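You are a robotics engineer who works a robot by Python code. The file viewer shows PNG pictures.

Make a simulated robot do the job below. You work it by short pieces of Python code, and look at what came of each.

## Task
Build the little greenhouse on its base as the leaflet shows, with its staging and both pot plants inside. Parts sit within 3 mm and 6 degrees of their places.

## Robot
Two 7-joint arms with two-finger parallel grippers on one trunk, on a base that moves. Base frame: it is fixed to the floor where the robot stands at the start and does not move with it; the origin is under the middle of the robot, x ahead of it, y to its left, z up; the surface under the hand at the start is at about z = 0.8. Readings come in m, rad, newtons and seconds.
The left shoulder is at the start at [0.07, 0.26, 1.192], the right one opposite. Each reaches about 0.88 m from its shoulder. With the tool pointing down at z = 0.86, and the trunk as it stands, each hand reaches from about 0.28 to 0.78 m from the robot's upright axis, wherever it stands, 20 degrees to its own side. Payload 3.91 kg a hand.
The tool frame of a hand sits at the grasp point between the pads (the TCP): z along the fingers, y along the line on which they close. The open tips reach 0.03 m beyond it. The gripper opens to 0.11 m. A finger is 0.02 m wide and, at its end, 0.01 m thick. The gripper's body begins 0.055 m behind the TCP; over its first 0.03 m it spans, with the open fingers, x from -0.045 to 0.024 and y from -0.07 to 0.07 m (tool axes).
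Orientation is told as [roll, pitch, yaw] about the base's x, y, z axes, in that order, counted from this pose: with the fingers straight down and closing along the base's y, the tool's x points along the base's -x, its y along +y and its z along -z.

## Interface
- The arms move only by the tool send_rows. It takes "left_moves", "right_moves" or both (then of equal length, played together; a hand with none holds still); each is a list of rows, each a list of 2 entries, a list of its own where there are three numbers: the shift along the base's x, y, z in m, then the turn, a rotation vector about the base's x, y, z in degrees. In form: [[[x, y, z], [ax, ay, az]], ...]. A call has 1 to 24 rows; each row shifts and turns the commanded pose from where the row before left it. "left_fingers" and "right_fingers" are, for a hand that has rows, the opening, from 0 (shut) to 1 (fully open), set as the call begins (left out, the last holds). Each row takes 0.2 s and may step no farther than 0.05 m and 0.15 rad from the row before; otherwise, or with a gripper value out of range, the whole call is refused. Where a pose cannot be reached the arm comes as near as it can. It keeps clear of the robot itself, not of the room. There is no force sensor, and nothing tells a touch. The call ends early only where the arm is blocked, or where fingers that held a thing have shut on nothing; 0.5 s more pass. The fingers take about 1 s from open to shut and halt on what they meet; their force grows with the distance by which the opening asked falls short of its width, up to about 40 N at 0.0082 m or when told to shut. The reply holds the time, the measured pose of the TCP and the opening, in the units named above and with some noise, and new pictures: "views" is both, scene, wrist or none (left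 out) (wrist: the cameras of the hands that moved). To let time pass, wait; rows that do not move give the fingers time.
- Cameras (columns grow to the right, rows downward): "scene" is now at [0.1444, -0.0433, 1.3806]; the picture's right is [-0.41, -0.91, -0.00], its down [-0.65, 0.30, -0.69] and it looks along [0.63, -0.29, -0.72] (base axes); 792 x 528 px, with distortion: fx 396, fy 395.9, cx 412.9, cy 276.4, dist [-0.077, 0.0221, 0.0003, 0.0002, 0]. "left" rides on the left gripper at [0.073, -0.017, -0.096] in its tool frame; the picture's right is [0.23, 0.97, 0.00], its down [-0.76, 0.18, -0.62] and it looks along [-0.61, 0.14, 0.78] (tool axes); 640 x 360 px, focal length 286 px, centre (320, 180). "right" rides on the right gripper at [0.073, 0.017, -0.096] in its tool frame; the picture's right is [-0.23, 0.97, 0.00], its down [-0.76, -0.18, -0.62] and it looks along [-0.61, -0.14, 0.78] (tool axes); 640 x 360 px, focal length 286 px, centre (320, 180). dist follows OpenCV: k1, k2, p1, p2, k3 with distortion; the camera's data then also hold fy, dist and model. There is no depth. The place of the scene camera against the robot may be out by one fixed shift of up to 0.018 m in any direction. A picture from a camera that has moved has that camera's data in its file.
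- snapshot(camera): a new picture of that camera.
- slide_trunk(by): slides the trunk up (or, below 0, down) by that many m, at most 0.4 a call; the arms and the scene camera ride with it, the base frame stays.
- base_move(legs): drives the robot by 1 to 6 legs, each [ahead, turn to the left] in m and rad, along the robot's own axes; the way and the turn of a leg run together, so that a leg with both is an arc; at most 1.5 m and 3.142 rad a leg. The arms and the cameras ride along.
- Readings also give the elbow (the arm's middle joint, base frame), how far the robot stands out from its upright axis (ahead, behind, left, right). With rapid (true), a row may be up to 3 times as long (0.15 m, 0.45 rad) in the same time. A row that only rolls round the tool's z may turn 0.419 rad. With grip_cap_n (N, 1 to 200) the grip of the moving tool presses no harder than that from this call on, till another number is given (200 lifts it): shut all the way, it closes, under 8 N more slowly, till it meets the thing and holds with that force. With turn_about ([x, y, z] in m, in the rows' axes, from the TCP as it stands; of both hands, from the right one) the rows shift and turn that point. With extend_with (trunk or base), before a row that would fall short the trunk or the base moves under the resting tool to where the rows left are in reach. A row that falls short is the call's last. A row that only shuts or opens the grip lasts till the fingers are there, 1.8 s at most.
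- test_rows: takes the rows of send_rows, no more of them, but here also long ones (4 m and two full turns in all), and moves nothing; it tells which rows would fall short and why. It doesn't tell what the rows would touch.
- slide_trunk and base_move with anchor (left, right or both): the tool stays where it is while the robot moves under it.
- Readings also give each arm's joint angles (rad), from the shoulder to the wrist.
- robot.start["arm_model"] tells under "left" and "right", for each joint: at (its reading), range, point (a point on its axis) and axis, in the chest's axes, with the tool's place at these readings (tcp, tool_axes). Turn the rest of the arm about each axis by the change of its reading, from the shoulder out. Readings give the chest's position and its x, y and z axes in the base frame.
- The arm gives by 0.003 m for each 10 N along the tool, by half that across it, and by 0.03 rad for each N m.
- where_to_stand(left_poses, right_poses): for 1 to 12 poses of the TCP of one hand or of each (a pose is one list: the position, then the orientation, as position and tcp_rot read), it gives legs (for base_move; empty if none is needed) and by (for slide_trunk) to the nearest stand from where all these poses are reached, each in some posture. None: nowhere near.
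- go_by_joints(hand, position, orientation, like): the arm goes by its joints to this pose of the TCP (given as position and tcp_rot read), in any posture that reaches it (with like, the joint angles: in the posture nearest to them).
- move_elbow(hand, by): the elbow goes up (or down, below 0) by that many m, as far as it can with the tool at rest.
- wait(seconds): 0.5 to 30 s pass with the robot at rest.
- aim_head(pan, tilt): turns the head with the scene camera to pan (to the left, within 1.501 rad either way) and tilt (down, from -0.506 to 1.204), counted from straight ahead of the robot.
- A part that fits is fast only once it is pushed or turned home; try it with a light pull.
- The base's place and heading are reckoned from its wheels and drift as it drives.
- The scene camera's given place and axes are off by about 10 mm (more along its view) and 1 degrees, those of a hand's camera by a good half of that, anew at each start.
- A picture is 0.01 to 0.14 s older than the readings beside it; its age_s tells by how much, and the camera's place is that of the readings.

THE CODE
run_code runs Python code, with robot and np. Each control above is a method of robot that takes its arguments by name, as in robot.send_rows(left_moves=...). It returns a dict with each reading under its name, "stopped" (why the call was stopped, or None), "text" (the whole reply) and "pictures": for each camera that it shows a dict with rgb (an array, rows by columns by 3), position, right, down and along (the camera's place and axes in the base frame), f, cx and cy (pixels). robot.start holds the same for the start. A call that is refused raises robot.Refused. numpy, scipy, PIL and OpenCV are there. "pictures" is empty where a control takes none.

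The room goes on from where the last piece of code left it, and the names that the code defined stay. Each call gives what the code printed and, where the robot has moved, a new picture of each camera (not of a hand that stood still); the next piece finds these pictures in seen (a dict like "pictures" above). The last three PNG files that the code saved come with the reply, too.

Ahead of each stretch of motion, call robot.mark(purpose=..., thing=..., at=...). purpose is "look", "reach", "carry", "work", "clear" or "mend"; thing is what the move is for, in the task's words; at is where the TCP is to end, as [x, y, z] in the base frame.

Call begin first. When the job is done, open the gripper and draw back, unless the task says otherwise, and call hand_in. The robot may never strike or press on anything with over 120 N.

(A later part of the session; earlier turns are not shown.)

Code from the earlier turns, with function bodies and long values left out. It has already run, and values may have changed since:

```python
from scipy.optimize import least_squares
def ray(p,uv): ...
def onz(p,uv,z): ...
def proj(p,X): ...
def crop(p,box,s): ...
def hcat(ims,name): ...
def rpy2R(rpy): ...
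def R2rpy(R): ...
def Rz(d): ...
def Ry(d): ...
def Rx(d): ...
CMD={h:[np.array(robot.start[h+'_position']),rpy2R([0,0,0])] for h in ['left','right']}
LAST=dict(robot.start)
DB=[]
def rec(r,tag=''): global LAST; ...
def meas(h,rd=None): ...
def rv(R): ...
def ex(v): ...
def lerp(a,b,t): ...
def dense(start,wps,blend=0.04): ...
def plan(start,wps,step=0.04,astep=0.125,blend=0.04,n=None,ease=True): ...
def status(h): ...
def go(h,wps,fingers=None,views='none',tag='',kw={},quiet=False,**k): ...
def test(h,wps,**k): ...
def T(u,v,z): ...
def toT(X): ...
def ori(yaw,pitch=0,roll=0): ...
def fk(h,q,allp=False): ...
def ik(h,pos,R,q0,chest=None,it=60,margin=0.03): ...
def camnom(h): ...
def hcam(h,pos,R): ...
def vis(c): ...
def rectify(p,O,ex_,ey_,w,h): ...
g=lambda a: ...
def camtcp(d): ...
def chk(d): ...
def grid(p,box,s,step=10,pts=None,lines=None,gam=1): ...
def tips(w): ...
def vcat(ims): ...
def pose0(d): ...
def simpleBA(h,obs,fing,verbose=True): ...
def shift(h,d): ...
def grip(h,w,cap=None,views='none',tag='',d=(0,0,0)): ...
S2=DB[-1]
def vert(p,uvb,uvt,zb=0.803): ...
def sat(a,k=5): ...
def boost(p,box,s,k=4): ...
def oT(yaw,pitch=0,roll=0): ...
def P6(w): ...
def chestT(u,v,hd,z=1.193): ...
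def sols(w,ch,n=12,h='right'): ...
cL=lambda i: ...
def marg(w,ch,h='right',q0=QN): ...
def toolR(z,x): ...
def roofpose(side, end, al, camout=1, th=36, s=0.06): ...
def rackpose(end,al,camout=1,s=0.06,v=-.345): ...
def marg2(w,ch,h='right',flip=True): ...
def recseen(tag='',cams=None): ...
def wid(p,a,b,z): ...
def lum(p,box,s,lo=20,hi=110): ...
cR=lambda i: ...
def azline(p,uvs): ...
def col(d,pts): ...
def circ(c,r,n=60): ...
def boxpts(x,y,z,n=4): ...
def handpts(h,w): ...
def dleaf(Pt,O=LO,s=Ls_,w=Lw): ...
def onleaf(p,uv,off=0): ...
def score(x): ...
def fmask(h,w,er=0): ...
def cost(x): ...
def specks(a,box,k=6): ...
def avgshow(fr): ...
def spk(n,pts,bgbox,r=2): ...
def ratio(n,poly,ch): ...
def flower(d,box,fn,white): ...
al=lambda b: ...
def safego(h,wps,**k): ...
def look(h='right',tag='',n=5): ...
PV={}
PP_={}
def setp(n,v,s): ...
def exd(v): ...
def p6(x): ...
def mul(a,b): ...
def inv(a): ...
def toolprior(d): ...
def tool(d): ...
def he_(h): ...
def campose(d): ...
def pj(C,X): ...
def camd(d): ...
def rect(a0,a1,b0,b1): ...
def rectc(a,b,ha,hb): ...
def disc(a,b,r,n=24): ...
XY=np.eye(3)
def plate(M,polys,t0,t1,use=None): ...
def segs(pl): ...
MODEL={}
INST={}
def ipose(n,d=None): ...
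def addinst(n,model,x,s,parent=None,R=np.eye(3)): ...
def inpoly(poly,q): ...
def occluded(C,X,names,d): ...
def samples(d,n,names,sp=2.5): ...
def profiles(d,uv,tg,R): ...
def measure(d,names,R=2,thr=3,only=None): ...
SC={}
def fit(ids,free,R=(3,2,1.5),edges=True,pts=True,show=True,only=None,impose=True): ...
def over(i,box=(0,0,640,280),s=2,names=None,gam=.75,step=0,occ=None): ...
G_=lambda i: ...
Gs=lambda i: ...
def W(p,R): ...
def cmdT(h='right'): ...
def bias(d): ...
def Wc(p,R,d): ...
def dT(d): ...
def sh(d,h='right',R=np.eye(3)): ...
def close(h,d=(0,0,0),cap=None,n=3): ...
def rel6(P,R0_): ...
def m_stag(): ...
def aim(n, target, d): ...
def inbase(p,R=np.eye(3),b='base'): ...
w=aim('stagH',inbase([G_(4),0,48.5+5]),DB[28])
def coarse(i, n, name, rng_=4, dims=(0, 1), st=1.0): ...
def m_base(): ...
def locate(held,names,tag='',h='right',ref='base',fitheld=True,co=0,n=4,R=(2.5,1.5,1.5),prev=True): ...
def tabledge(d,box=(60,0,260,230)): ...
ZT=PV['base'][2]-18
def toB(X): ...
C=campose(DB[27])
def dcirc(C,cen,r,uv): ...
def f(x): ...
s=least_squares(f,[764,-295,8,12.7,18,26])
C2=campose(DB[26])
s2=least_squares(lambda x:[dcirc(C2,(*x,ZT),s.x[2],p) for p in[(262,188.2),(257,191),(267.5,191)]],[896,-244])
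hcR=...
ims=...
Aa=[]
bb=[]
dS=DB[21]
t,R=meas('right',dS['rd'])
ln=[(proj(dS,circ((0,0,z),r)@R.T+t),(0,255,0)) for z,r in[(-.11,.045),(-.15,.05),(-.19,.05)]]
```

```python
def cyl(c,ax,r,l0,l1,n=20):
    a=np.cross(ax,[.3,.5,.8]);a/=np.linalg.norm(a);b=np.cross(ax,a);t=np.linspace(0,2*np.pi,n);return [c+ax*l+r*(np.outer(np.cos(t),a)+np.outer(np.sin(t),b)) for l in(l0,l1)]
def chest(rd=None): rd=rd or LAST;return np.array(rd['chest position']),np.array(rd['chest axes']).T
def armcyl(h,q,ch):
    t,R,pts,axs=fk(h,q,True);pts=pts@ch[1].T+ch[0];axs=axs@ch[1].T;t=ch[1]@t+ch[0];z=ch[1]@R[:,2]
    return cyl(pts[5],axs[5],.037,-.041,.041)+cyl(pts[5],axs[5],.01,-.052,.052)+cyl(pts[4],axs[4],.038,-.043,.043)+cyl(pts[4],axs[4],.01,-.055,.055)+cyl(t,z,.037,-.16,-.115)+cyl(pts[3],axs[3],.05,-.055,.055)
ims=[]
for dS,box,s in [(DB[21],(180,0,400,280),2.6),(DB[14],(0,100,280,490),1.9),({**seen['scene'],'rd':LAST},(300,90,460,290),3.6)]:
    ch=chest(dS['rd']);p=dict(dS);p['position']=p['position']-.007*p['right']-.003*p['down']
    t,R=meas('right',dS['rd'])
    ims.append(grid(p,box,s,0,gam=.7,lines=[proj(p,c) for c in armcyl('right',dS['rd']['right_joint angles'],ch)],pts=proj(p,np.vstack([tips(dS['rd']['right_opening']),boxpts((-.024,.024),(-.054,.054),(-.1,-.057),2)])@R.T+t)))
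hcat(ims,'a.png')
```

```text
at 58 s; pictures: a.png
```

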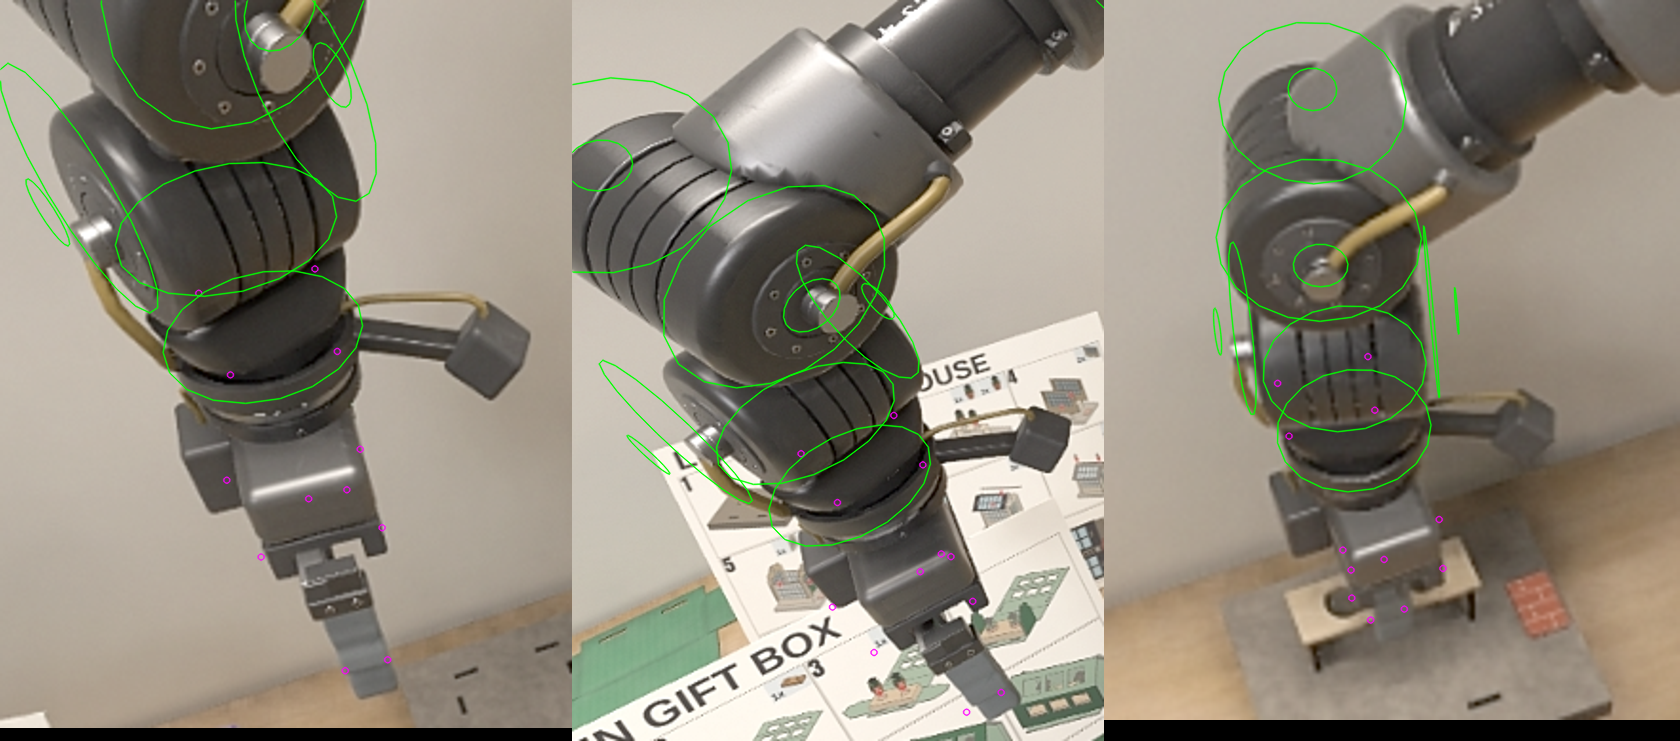

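```python
def handpts(h,w):
    t,Rh=he_(h);t=t/1000
    P=[boxpts((-.01,.01),(sg*w/2,sg*(w/2+.0115)),(.008,.03),3) for sg in(1,-1)]+[boxpts((-.0105,.0105),(sg*w/2,sg*(w/2+.0155)),(-.055,.008),4) for sg in(1,-1)]
    P+=[boxpts((-.024,.024),(-.0545,.0545),(-.11,-.056),5),boxpts((-.045,-.024),(-.03,.03),(-.11,-.065),3),boxpts((-.022,.022),(-.016,.016),(-.028,.003),3)@Rh.T+t]
    return np.vstack(P)
def clear(h,wps,w=None,**k):
    rows,P=plan(CMD[h],wps,**k);q=np.array(LAST[h+'_joint angles']);ch=chest();H=handpts(h,LAST[h+'_opening'] if w is None else w);o=[]
    for p_,R in P:
        q,e=ik(h,p_,R,q,margin=.01);Pt=toT(np.vstack([H@R.T+p_]+armcyl(h,q,ch)))
        o.append([112-toB(Pt*1000)[:,0].max(),1000*dleaf(Pt),Pt[:,1].min()*1000+1010,Pt[:,2].min()*1000-ZT,e*1000])
    o=np.array(o);print('clear: wall %.0f (end %.0f) leaflet %.0f rightwall %.0f table %.0f ikerr %.1f'%(o[:,0].min(),o[-1,0],*o[:,1:4].min(0),o[:,4].max()),'q',q.round(2));return o
def safego(h,wps,minwall=6,**k):
    kk={a:b for a,b in k.items() if a in('blend',)};o=clear(h,wps,k.get('fingers') or None,**kk)
    if o[:,0].min()<minwall or o[:,1].min()<15 or o[:,2].min()<30: raise RuntimeError('too close')
    r=test(h,wps,**kk)
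    if 'every row' not in r['text']: raise RuntimeError('not in reach')
    r=go(h,wps,**k);print('q',LAST[h+'_joint angles'],'chest z',LAST['chest position'][2]);return r
robot.mark(purpose='clear',thing='staging',at=sh((0,0,40))[0].tolist())
grip('right',.048)
Rp=ori(50,8);gp=np.array([896.1,-247,ZT+21.5])-29.5*Rp[:,2]
robot.mark(purpose='reach',thing='violet pot plant',at=W(gp,Rp)[0].tolist())
r=safego('right',[sh((-3,0,45)),Wc(gp+[-2,-3,75],Rp,DB[30]),Wc(gp+[0,0,42],Rp,DB[30])],blend=[.025,.03])
d=look(tag='purple pre');i=d['id']
setp('gpot',[8.1,10,12.5,17.85,27.6],[.2,.3,.2,.5,.5])
def m_pot():
    r0,r1,r2,z1,z2=PV['gpot']
    return [plate(XY,[disc(0,0,r0,20)],0,6,[(0,)]),plate(XY,[disc(0,0,(r0+r1)/2,20)],6,z1,[()]),plate(XY,[disc(0,0,r2,28),disc(0,0,r2-1.3,28)],z1,z2,[(0,),(1,)]),plate(XY,[disc(0,0,r2-1,20)],z1,z2-2,[()]),plate(XY,[disc(0,0,13,20)],z2+8,z2+26,[()])]
MODEL['pot']=m_pot;addinst('purple0','pot',[896.1,-247,ZT,0,0,0],[3,3,.5,.01,.01,.01]);SC[i]=['purple0']
coarse(i,'purple0','purple0',4,(0,1),.5);fit([i],['purple0'],impose=False);print(tool(d)[0],bias(d)[0])
over(i,(250,60,390,190),8).save('a.png')
```

```text
right pos [ 0.6766 -0.7193  0.8792] rpy [-0.6  0.2 70.2] open 0.0475 err mm [ 3.2 -0.8 -2.5] deg [ 0.03  0.17 -0.01] t 59.0
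clear: wall 23 (end 23) leaflet 54 rightwall 289 table 49 ikerr 0.0 q [ 1.32 -0.06 -1.97  0.89 -0.99 -0.01  1.94]
9 every row is in reach
right pos [ 0.7683 -0.5172  0.893 ] rpy [ 0.  -8.1 31.4] open 0.0475 err mm [ 0.  -2.3 -2.1] deg [-0.03  0.12 -0.16] t 61.3
q [1.312, -0.059, -1.958, 0.878, -0.991, -0.023, 1.927] chest z 1.3641
34 right cam-cmd [ 2.57 -2.77 -4.15] [-0.    0.09 -0.27] cam-meas [ 2.54 -0.51 -2.05]
purple0 [ 894.88 -246.    802.24   -0.      0.     -0.  ] +- [0.21 0.22 0.49 0.01 0.01 0.01]
{(34, 'purple0'): (30, 0.19)}
[ 891.4031 -251.3586  893.    ] [ 0.7381 -2.14   -2.0963]
at 61 s; pictures: scene, right, a.png
```

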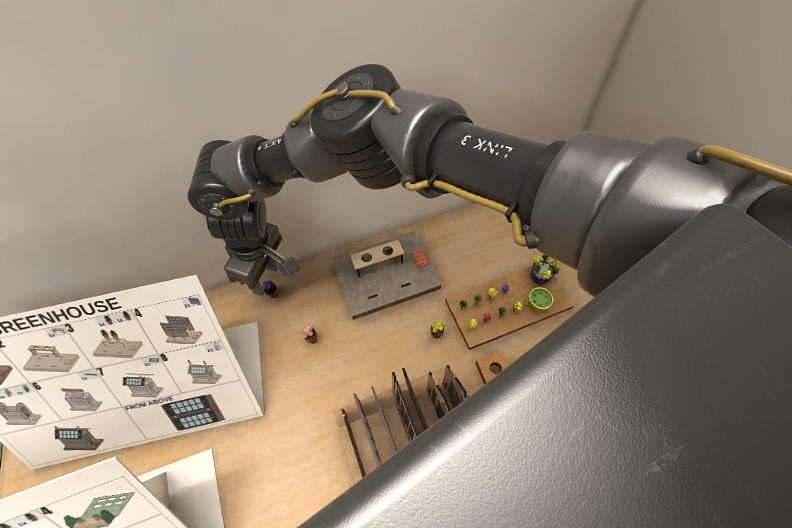

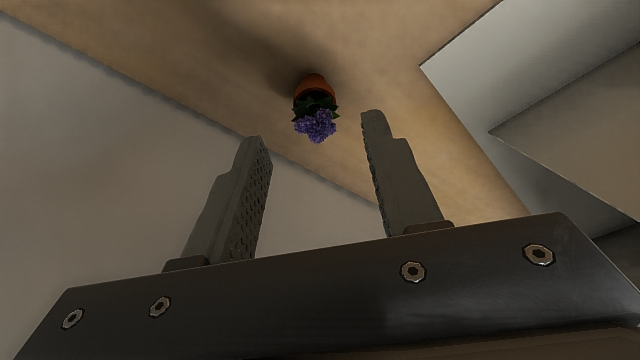

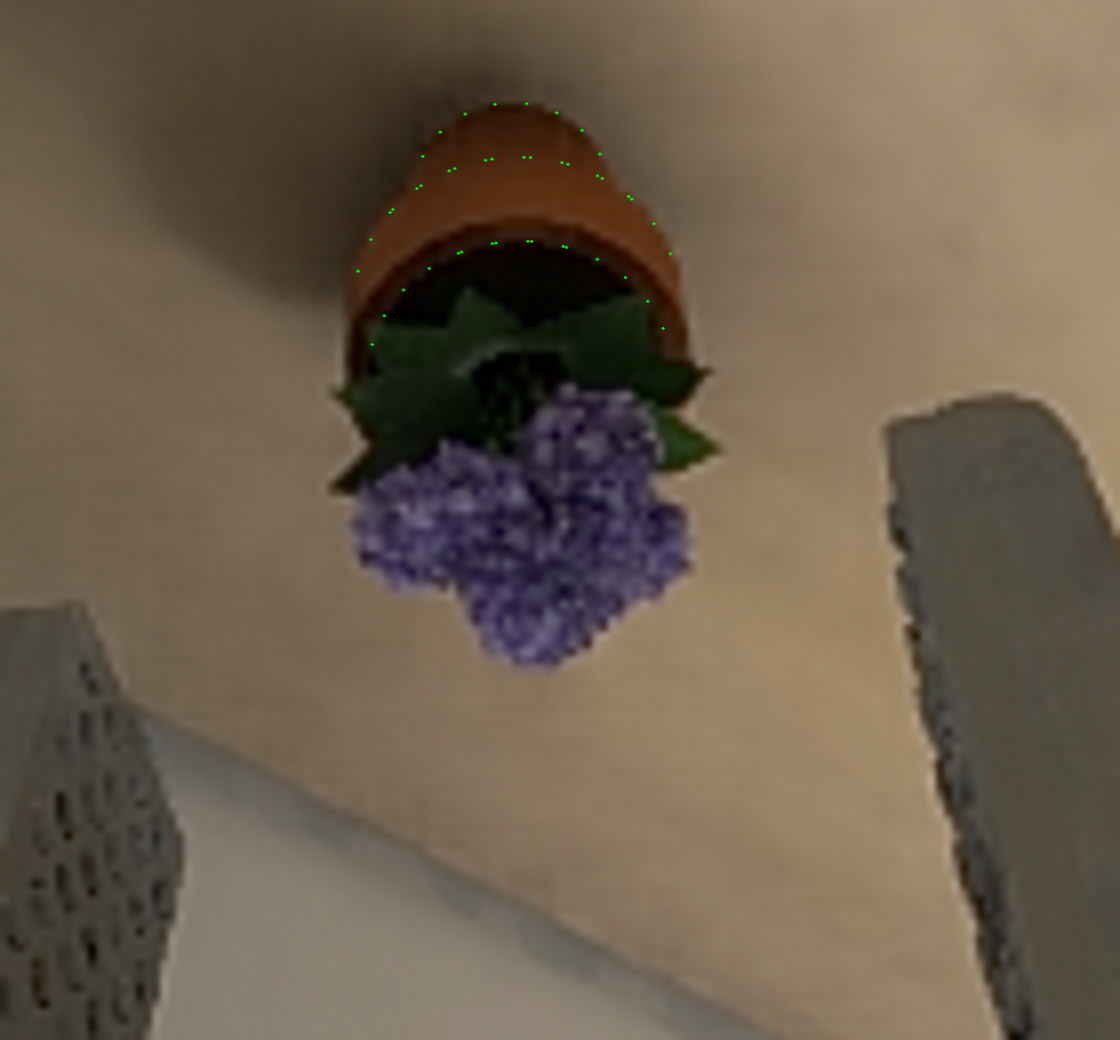

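```python
def m_pot():
    r0,r1,r2,z1,z2=PV['gpot']
    return [plate(XY,[disc(0,0,r0,20)],0,6,[(0,)]),plate(XY,[disc(0,0,(r0+r1)/2,20)],6,z1,[()]),plate(XY,[disc(0,0,r2,28),disc(0,0,r2-1.5,28)],z1,z2,[(0,1),(1,)]),plate(XY,[disc(0,0,r2-1,20)],z1,z2-2,[()]),plate(XY,[disc(0,0,13,20)],z2+8,z2+26,[()])]
MODEL['pot']=m_pot
d0=DB[34];gp=np.r_[PV['purple0'][:2],ZT+22]-29.5*Rp[:,2]
r=safego('right',[Wc(gp,Rp,d0)],step=.02)
d=look(tag='purple at');i=d['id'];SC[i]=['purple0'];coarse(i,'purple0','im%d'%i,2,(0,1),.5)
fit([34,i],['purple0','gpot']);print('pot axis at rim in tool',mul(inv(tool(d)),mul(ipose('purple0'),(np.array([0,0,22.]),np.eye(3))))[0],bias(d)[0])
over(i,(250,90,390,220),7).save('a.png')
```

```text
clear: wall 21 (end 21) leaflet 54 rightwall 476 table 22 ikerr 0.2 q [ 1.24 -0.13 -2.01  0.7  -0.93  0.03  1.85]
1 every row is in reach
right pos [ 0.7693 -0.5149  0.8544] rpy [-0.1 -8.  31.9] open 0.0475 err mm [-0.5 -1.8 -1.1] deg [-0.06  0.06 -0.11] t 62.2
q [1.232, -0.126, -2.002, 0.693, -0.93, 0.026, 1.836] chest z 1.3641
35 right cam-cmd [ 1.45 -1.2  -1.66] [ 0.04 -0.03 -0.12] cam-meas [ 1.91  0.6  -0.58]
purple0 [ 894.56 -246.25  802.3     0.     -0.      0.  ] +- [0.78 0.75 0.48 0.01 0.01 0.01]
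gpot [ 8.14 10.   12.71 18.02 27.39] +- [0.14 0.3  0.1  0.31 0.29]
im34 [-0.18 -0.07 -0.41 -0.01  0.01  0.  ] +- [0.73 0.72 0.87 0.12 0.12 0.12]
im35 [ 0.45  0.08 -0.05 -0.01 -0.   -0.  ] +- [0.73 0.72 0.79 0.12 0.12 0.12]
{(34, 'purple0'): (45, 0.11), (35, 'purple0'): (49, 0.22)}
pot axis at rim in tool [ 0.7266 -0.2526 30.2539] [ 0.5774 -1.7782 -1.1304]
at 62 s; pictures: scene, right, a.png
```

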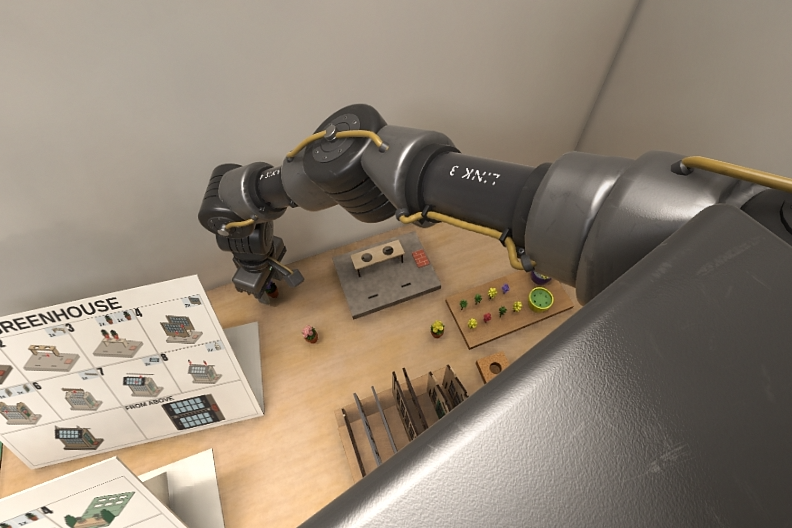

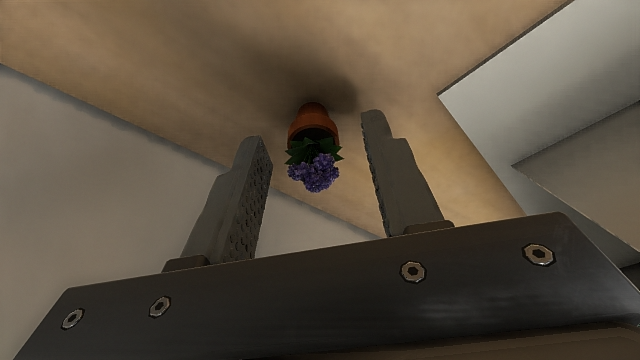

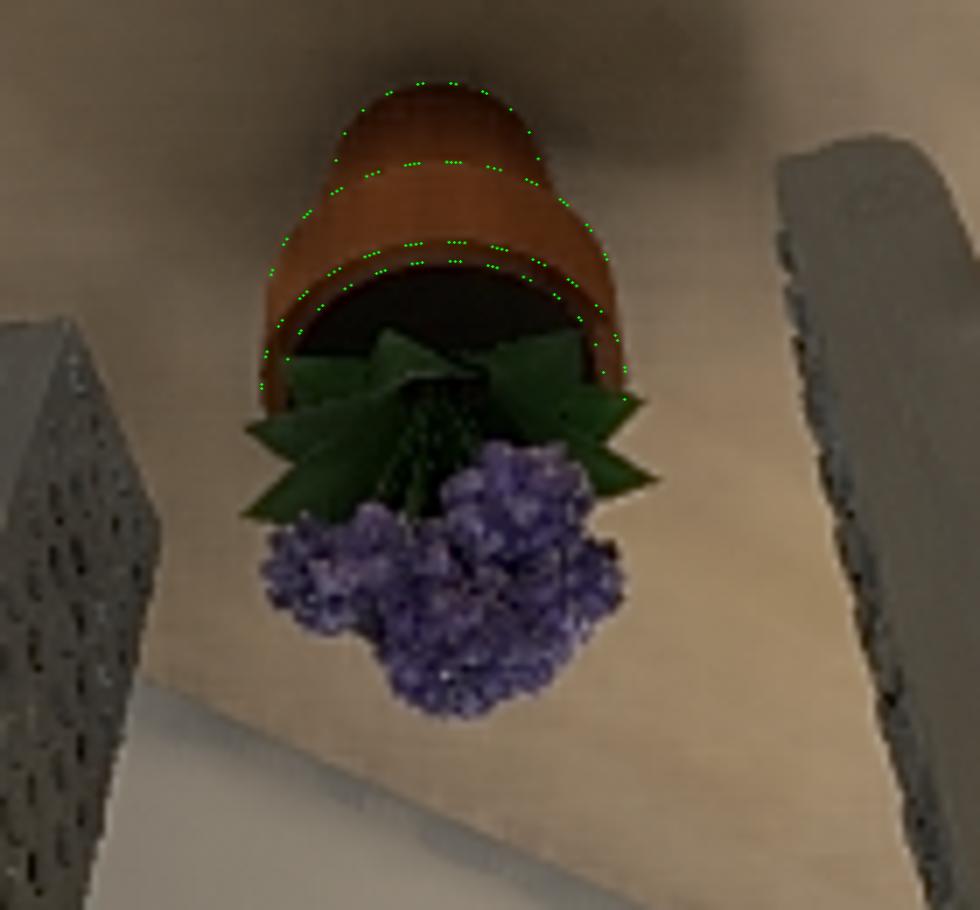

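```python
close('right',(0,0,-1),cap=12,n=4)
assert 0.022<LAST['right_opening']<0.027
addinst('stag','stag',[19.85,-.2,42,0,0,0],[.2,.2,.2,.1,.1,.1],'base')
def hold(n,src,d,s):
    P=mul(inv(tool(d)),ipose(src));addinst(n,INST[src][0],np.r_[P[0],0,0,0],s,'tool',P[1])
hold('purpleH','purple0',DB[35],[1.5,.5,1,1.5,1.5,.01]);PV['purpleH'][2]-=1;PP_['purpleH'][0][2]-=1
Rh_=ipose('base')[1].T@ipose('purpleH',DB[35])[1]
w=aim('purpleH',inbase([20,-23,42+1],Rz(np.degrees(np.arctan2(Rh_[1,0],Rh_[0,0]))+5)),DB[30])
robot.mark(purpose='carry',thing='violet pot plant',at=(w[0]-[0,0,.019]).tolist())
r=safego('right',[sh((-6,-10,80)),(w[0]+[0,0,.028],w[1]),w],blend=[.045,.025])
d=locate('purpleH',['stag','base'],'purple pre-place',co=3)
over(d['id'],(100,0,560,270),3).save('a.png')
```

```text
right pos [ 0.7691 -0.5152  0.8543] rpy [-0.1 -8.1 32. ] open 0.0293 err mm [-0.7 -2.1 -0.2] deg [-0.03  0.01 -0.05] t 63.7
Traceback (most recent call last):
  File "code61", line 3, in <module>
    assert 0.022<LAST['right_opening']<0.027
           ^^^^^^^^^^^^^^^^^^^^^^^^^^^^^^^^^
AssertionError
at 64 s; pictures: scene, right
```

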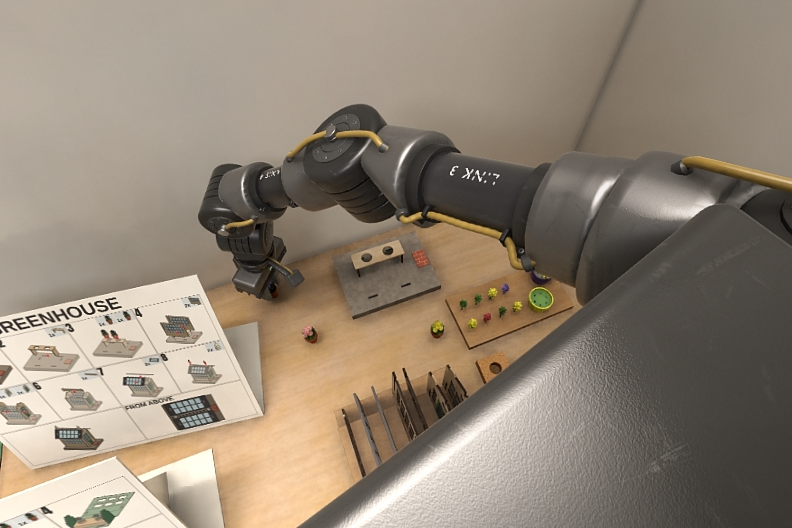

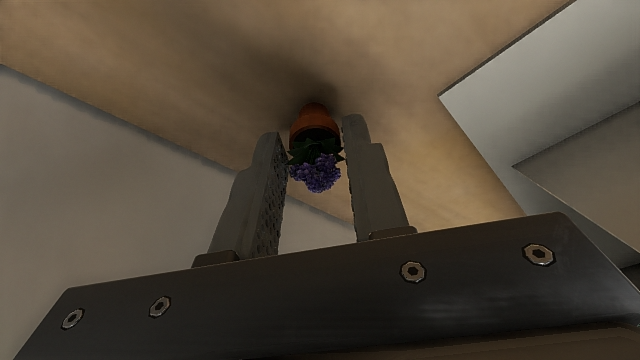

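```python
close('right')
d=look(tag='purple grip');i=d['id'];SC[i]=['purple0'];setp('im%d'%i,PV['im35'],[1,1,1,.12,.12,.12])
over(i,(250,90,390,220),7).save('a.png')
```

```text
right pos [ 0.7695 -0.5152  0.8544] rpy [-0.2 -8.1 31.9] open 0.0278 err mm [-0.3 -2.1 -0.1] deg [-0.14 -0.13 -0.13] t 64.1
36 right cam-cmd [ 1.77 -1.52 -0.68] [-0.03 -0.04 -0.13] cam-meas [ 2.03  0.58 -0.6 ]
at 64 s; pictures: scene, a.png
```

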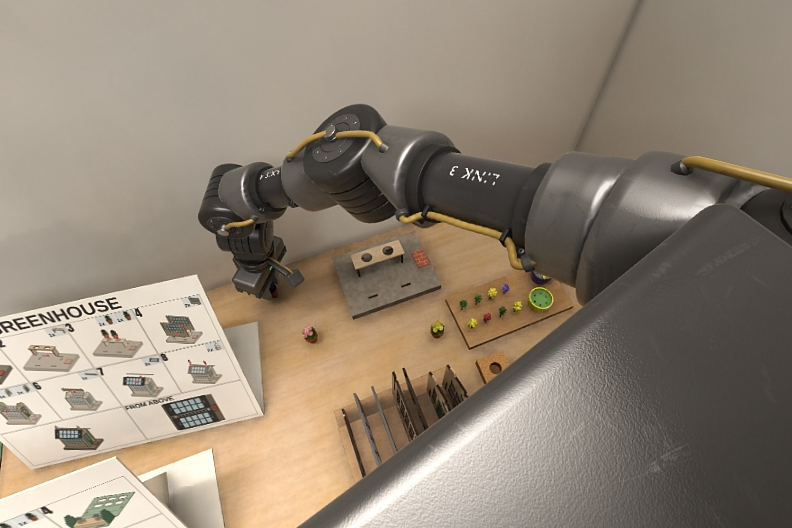

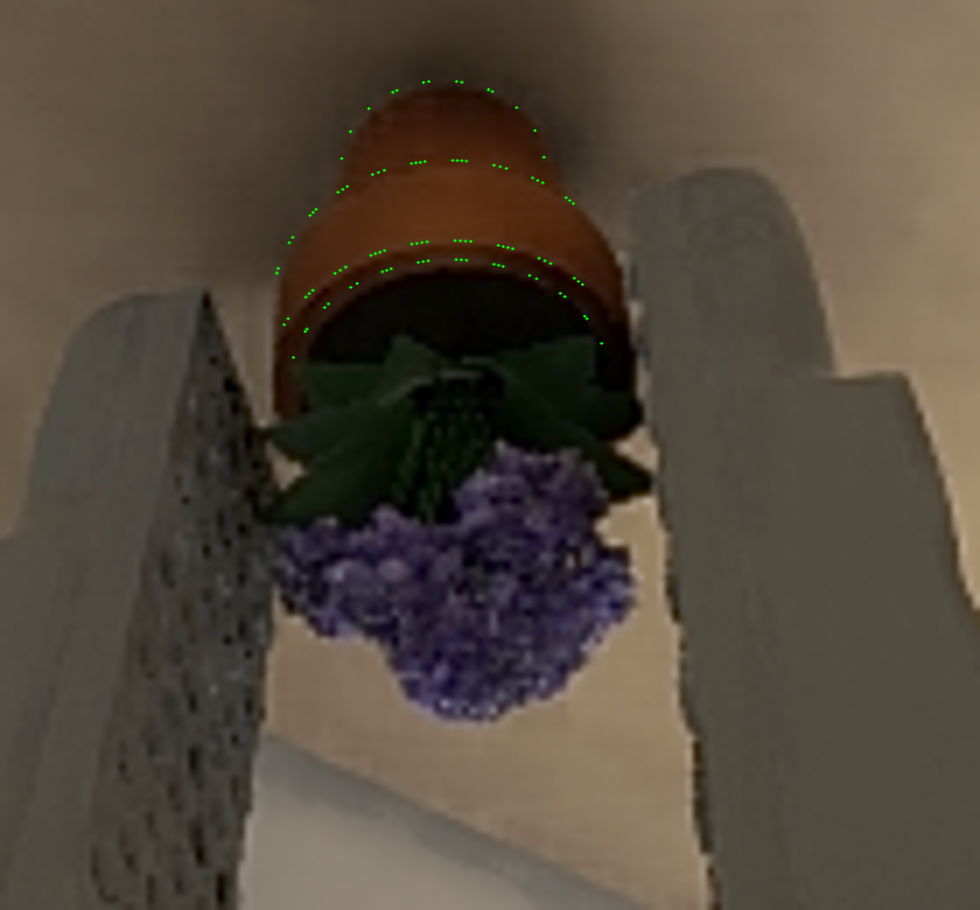

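```python
addinst('stag','stag',[19.85,-.2,42,0,0,0],[.2,.2,.2,.1,.1,.1],'base')
def hold(n,src,d,s):
    P=mul(inv(tool(d)),ipose(src));addinst(n,INST[src][0],np.r_[P[0],0,0,0],s,'tool',P[1])
hold('purpleH','purple0',DB[36],[1.5,1.5,1,3,3,.01]);SC[36]=['purpleH'];fit([36],['purpleH'],impose=False)
Rh_=ipose('base')[1].T@ipose('purpleH',DB[36])[1]
w=aim('purpleH',inbase([20,-23,42+2],Rz(np.degrees(np.arctan2(Rh_[1,0],Rh_[0,0]))+5)),DB[30])
robot.mark(purpose='carry',thing='violet pot plant',at=(w[0]-[0,0,.019]).tolist())
r=safego('right',[sh((-6,-10,85)),(w[0]+[0,0,.028],w[1]),w],blend=[.045,.025],step=.035)
d=locate('purpleH',['stag','base'],'purple pre-place',co=3)
over(d['id'],(100,0,560,270),3).save('a.png')
```

```text
purpleH [ 3.45  0.48 51.73  0.15 -0.23 -0.  ] +- [0.4  0.29 0.93 0.59 0.48 0.01]
{(36, 'purpleH'): (40, 0.25)}
clear: wall 21 (end 42) leaflet 53 rightwall 214 table 21 ikerr 0.1 q [ 1.37  0.65 -1.94  1.65 -0.95 -0.23  1.79]
10 every row is in reach
right pos [ 0.6621 -0.7476  0.9167] rpy [-0.2 -8.3 36.6] open 0.0278 err mm [-0.3 -3.   0.6] deg [ 0.01 -0.14 -0.1 ] t 66.9
q [1.403, 0.648, -1.99, 1.66, -0.923, -0.216, 1.812] chest z 1.3622
37 right cam-cmd [-0.47 -3.62 -1.6 ] [-0.07 -0.17 -0.12] cam-meas [-0.14 -0.61 -2.18]
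tool [ 862.96 -503.51  916.2 ] bias [ 1.12 -3.07  0.09] im [ 0.48 -0.11 -0.5   0.07 -0.   -0.09]
held [ 3.43  0.54 51.68  0.08 -0.3  -0.  ] in base [ 18.68 -24.91  44.38   0.34  -0.37   6.19]
at 67 s; pictures: scene, right, a.png
```

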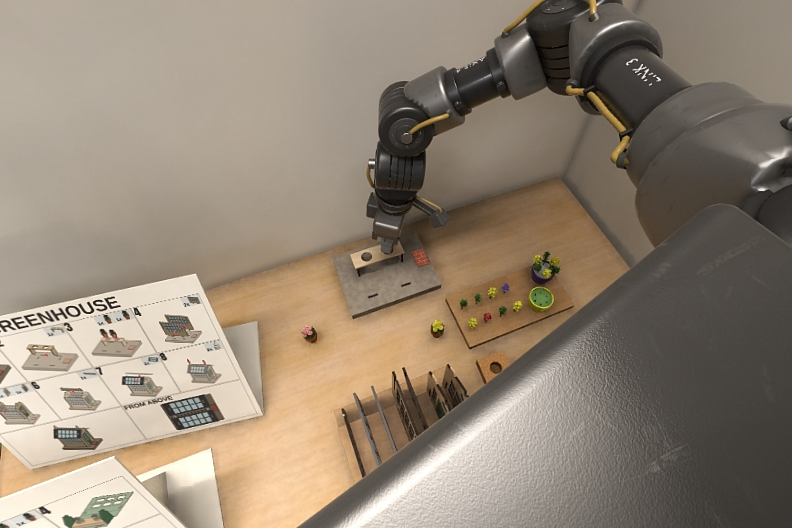

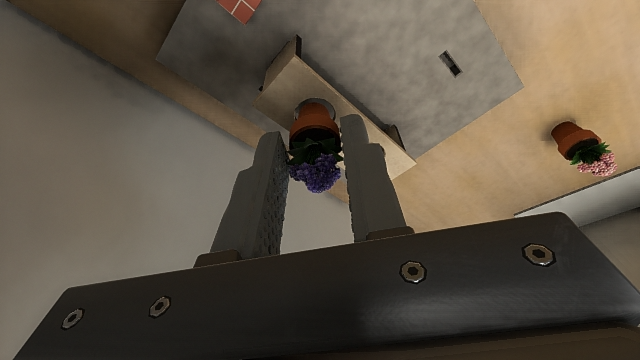

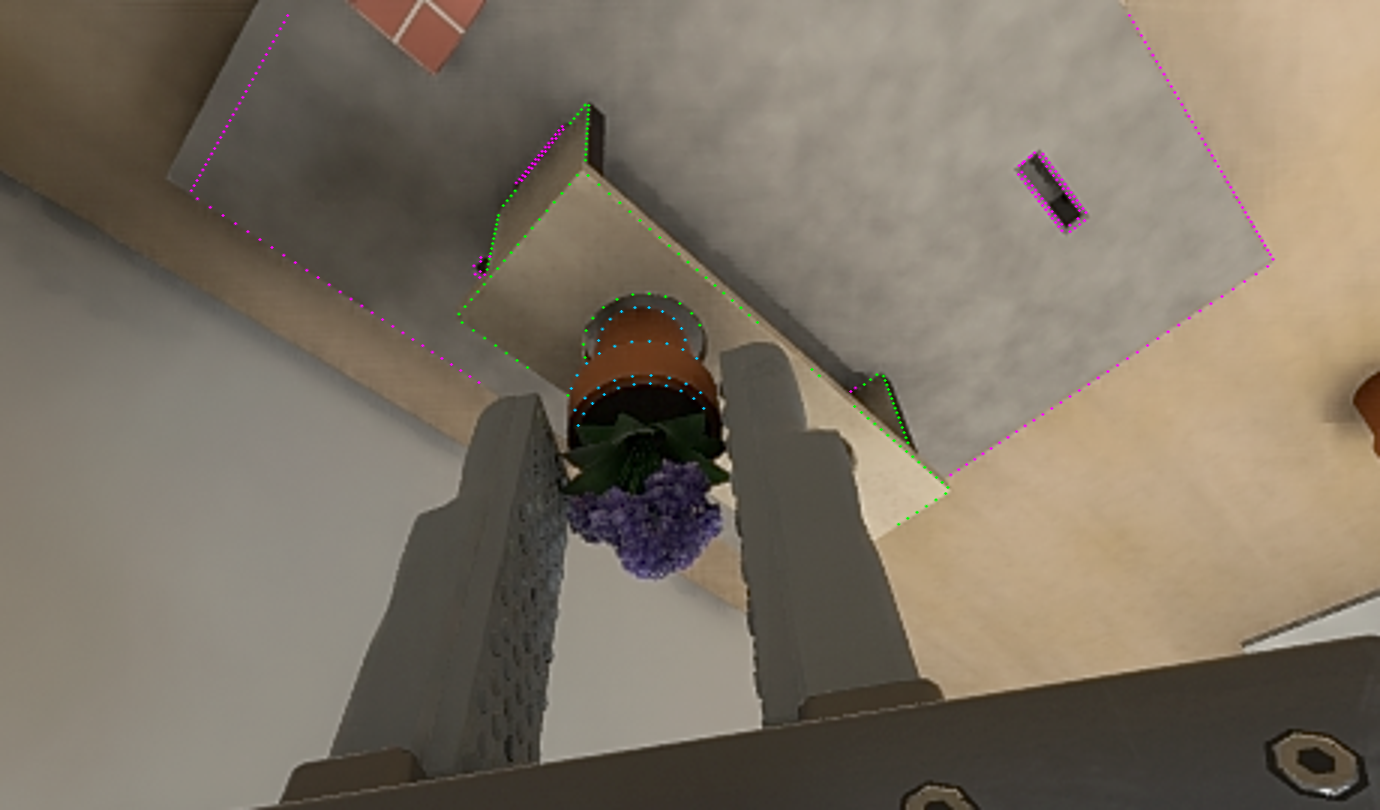

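```python
PV['gbase'][9]=-106;PP_['gbase'][0][9]=-106
d=DB[37];Ry_=Rz(6.2)
r=go('right',[aim('purpleH',inbase([19.85,-23.2,38],Ry_),d),aim('purpleH',inbase([19.85,-23.2,23],Ry_),d)],step=.008,blend=.003)
d=locate('purpleH',['stag','base'],'purple in',co=2)
over(d['id'],(160,20,480,240),4).save('a.png')
```

```text
right pos [ 0.665  -0.7453  0.8965] rpy [-0.4 -7.7 37.1] open 0.0285 err mm [ 0.5 -2.1  1.7] deg [-0.24 -0.29  0.37] t 68.2
38 right cam-cmd [ 1.64 -2.26  1.2 ] [-0.17 -0.3   0.43] cam-meas [ 1.14 -0.14 -0.53]
tool [ 865.43 -501.38  897.06] bias [ 2.05 -2.93  2.29] im [ 0.91 -1.07  0.56  0.1   0.05 -0.1 ]
held [ 3.65  0.23 51.82  0.91  0.78 -0.  ] in base [ 21.03 -23.46  25.03  -1.47  -0.07   6.58]
at 68 s; pictures: scene, right, a.png
```

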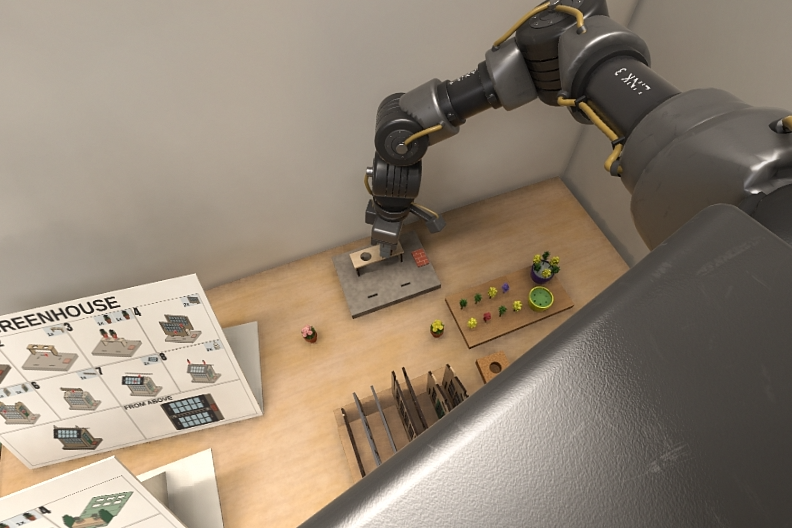

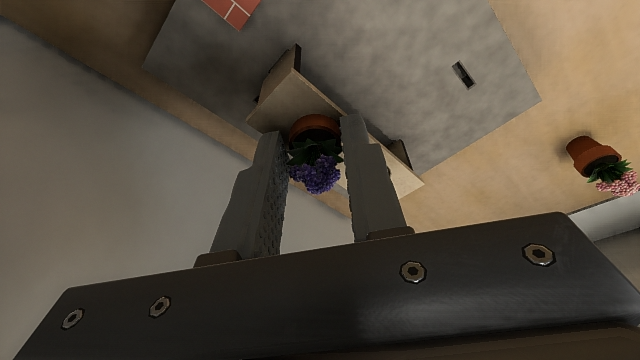

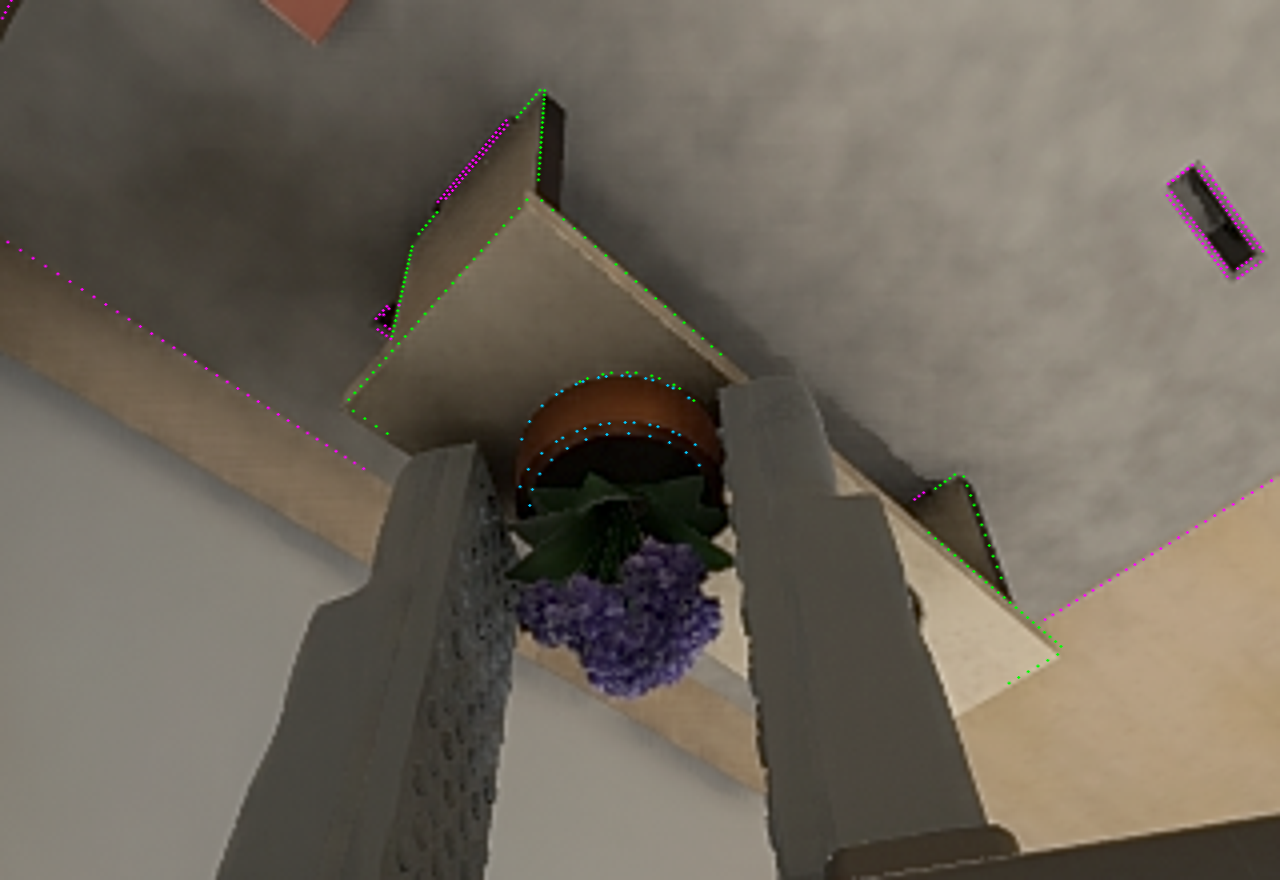

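```python
robot.mark(purpose='work',thing='violet pot plant',at=sh((-.8,0,-1.2))[0].tolist())
r=go('right',[sh((-.8,0,-1.2))],step=.003)
d=locate('purpleH',['stag','base'],'purple press')
r=go('right',[sh((0,0,5))],step=.003)
d=locate('purpleH',['stag','base'],'purple pull')
hcat([over(d['id']-1,(260,80,380,210),5.5),over(d['id'],(260,80,380,210),5.5)],'a.png')
```

```text
right pos [ 0.6646 -0.746   0.896 ] rpy [-0.5 -7.7 37.1] open 0.0281 err mm [ 0.9 -3.1  2.4] deg [-0.33 -0.36  0.36] t 68.8
39 right cam-cmd [ 1.97 -1.9   0.8 ] [-0.33 -0.3   0.32] cam-meas [ 1.11  1.17 -1.63]
tool [ 863.81 -501.33  897.02] bias [ 1.23 -2.87  3.45] im [-0.55 -0.23  1.02 -0.03 -0.22 -0.4 ]
held [ 3.66  0.25 51.81  0.65  1.   -0.  ] in base [ 19.72 -23.65  25.    -1.73  -0.05   6.26]
right pos [ 0.6629 -0.7446  0.8988] rpy [-0.4 -7.7 37.1] open 0.0281 err mm [-0.8 -1.7  0.2] deg [-0.24 -0.29  0.37] t 69.7
40 right cam-cmd [ 0.18 -2.18 -1.37] [-0.24 -0.21  0.23] cam-meas [ 1.02 -0.51 -1.61]
tool [ 863.09 -500.88  899.84] bias [ 0.51 -2.43  1.28] im [ 0.79 -0.58  1.04 -0.13 -0.1  -0.29]
held [ 3.59  0.39 51.79  0.39  0.79 -0.  ] in base [ 18.7  -23.14  27.84  -1.43   0.24   6.36]
at 70 s; pictures: scene, a.png
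```

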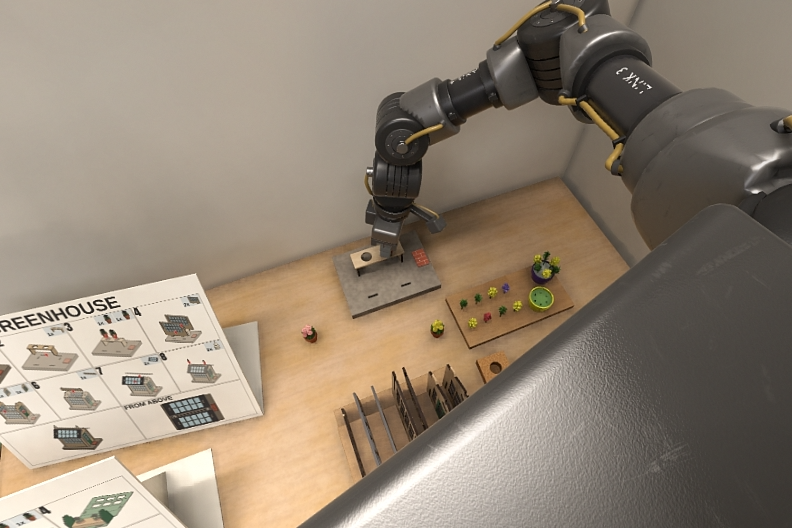

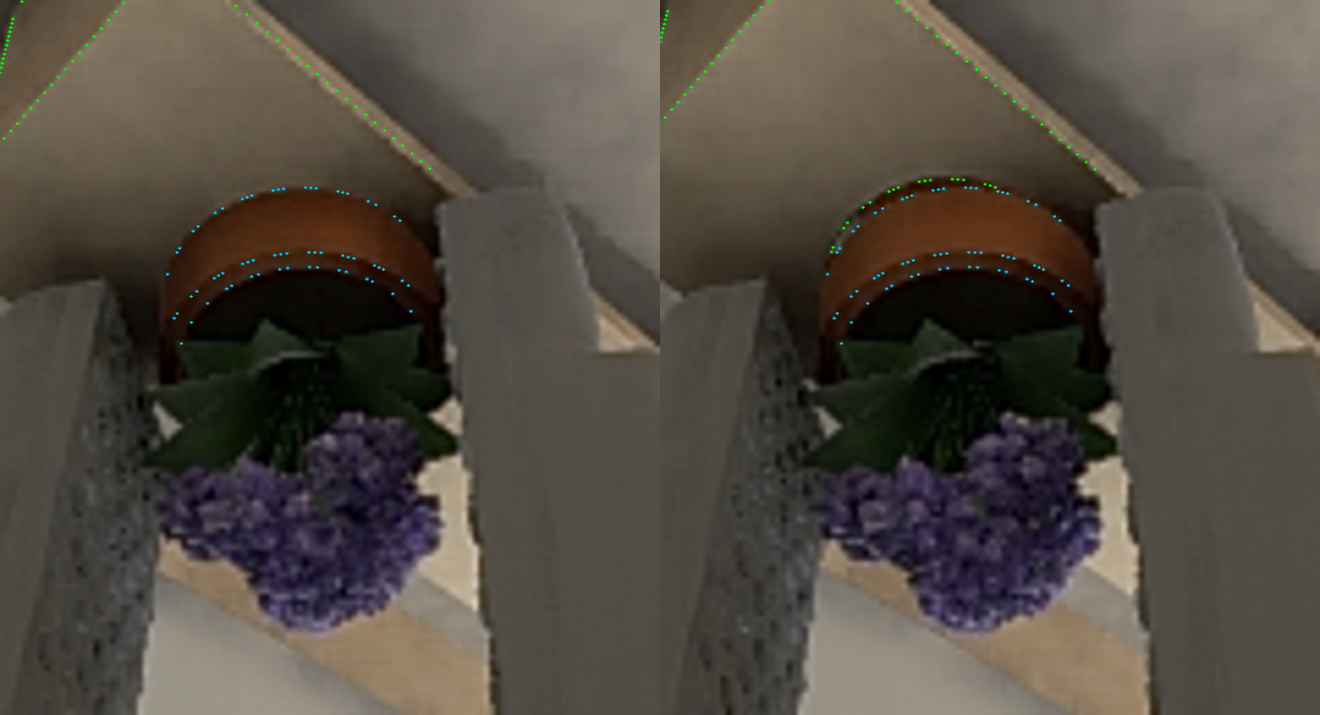

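```python
r=go('right',[sh((.7,0,-3.2))],step=.003)
robot.mark(purpose='clear',thing='violet pot plant',at=sh((0,0,50))[0].tolist())
grip('right',.046)
d=locate(None,['stag','base'],'purple released');i=d['id']
addinst('purple','pot',[19.85,-23.2,24.5,0,0,0],[2,2,2,3,3,.01],'base');SC[i]+=['purple'];fit([i],['purple'])
over(i,(240,70,400,220),6).save('a.png')
print('red',toT(onz(cR(19),(309,117),.802)),'finial',toT(onz(cR(19),(305.3,83),.802)),'yellow',toT(onz(cR(19),(355,196.5),.802)),'base NR',toT(onz(cR(19),(317.5,225),.82)),ipose('base')[0]+ipose('base')[1]@[-75,-106,0])
```

```text
right pos [ 0.6662 -0.7458  0.8966] rpy [-0.5 -7.6 37. ] open 0.0281 err mm [ 1.8 -2.7  1.2] deg [-0.38 -0.19  0.25] t 70.3
right pos [ 0.6656 -0.7447  0.8961] rpy [ 0.1 -7.5 37. ] open 0.0461 err mm [ 1.2 -1.6  0.7] deg [0.04 0.2  0.38] t 71.1
41 right cam-cmd [ 0.29 -2.01 -0.81] [0.07 0.19 0.3 ] cam-meas [-0.91 -0.46 -1.54]
tool [ 864.48 -500.28  896.29] bias [ 1.2  -1.82  0.92] im [-0.42 -0.72  0.19 -0.08 -0.11 -0.23]
purple [ 19.24 -24.06  26.79  -0.41  -1.54  -0.  ] +- [0.59 0.5  0.97 0.94 1.03 0.01]
im41 [-0.24 -0.69 -0.2  -0.04 -0.24 -0.44] +- [0.1  0.08 0.08 0.05 0.07 0.03]
{(41, 'stag'): (70, 0.32), (41, 'base'): (122, 0.23), (41, 'purple'): (40, 0.21)}
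red [ 0.5357 -0.6775  0.802 ] finial [ 0.4824 -0.7021  0.802 ] yellow [ 0.6741 -0.5272  0.802 ] base NR [ 0.7649 -0.5783  0.82  ] [ 769.0346 -578.3458  820.2093]
at 71 s; pictures: scene, right, a.png
```

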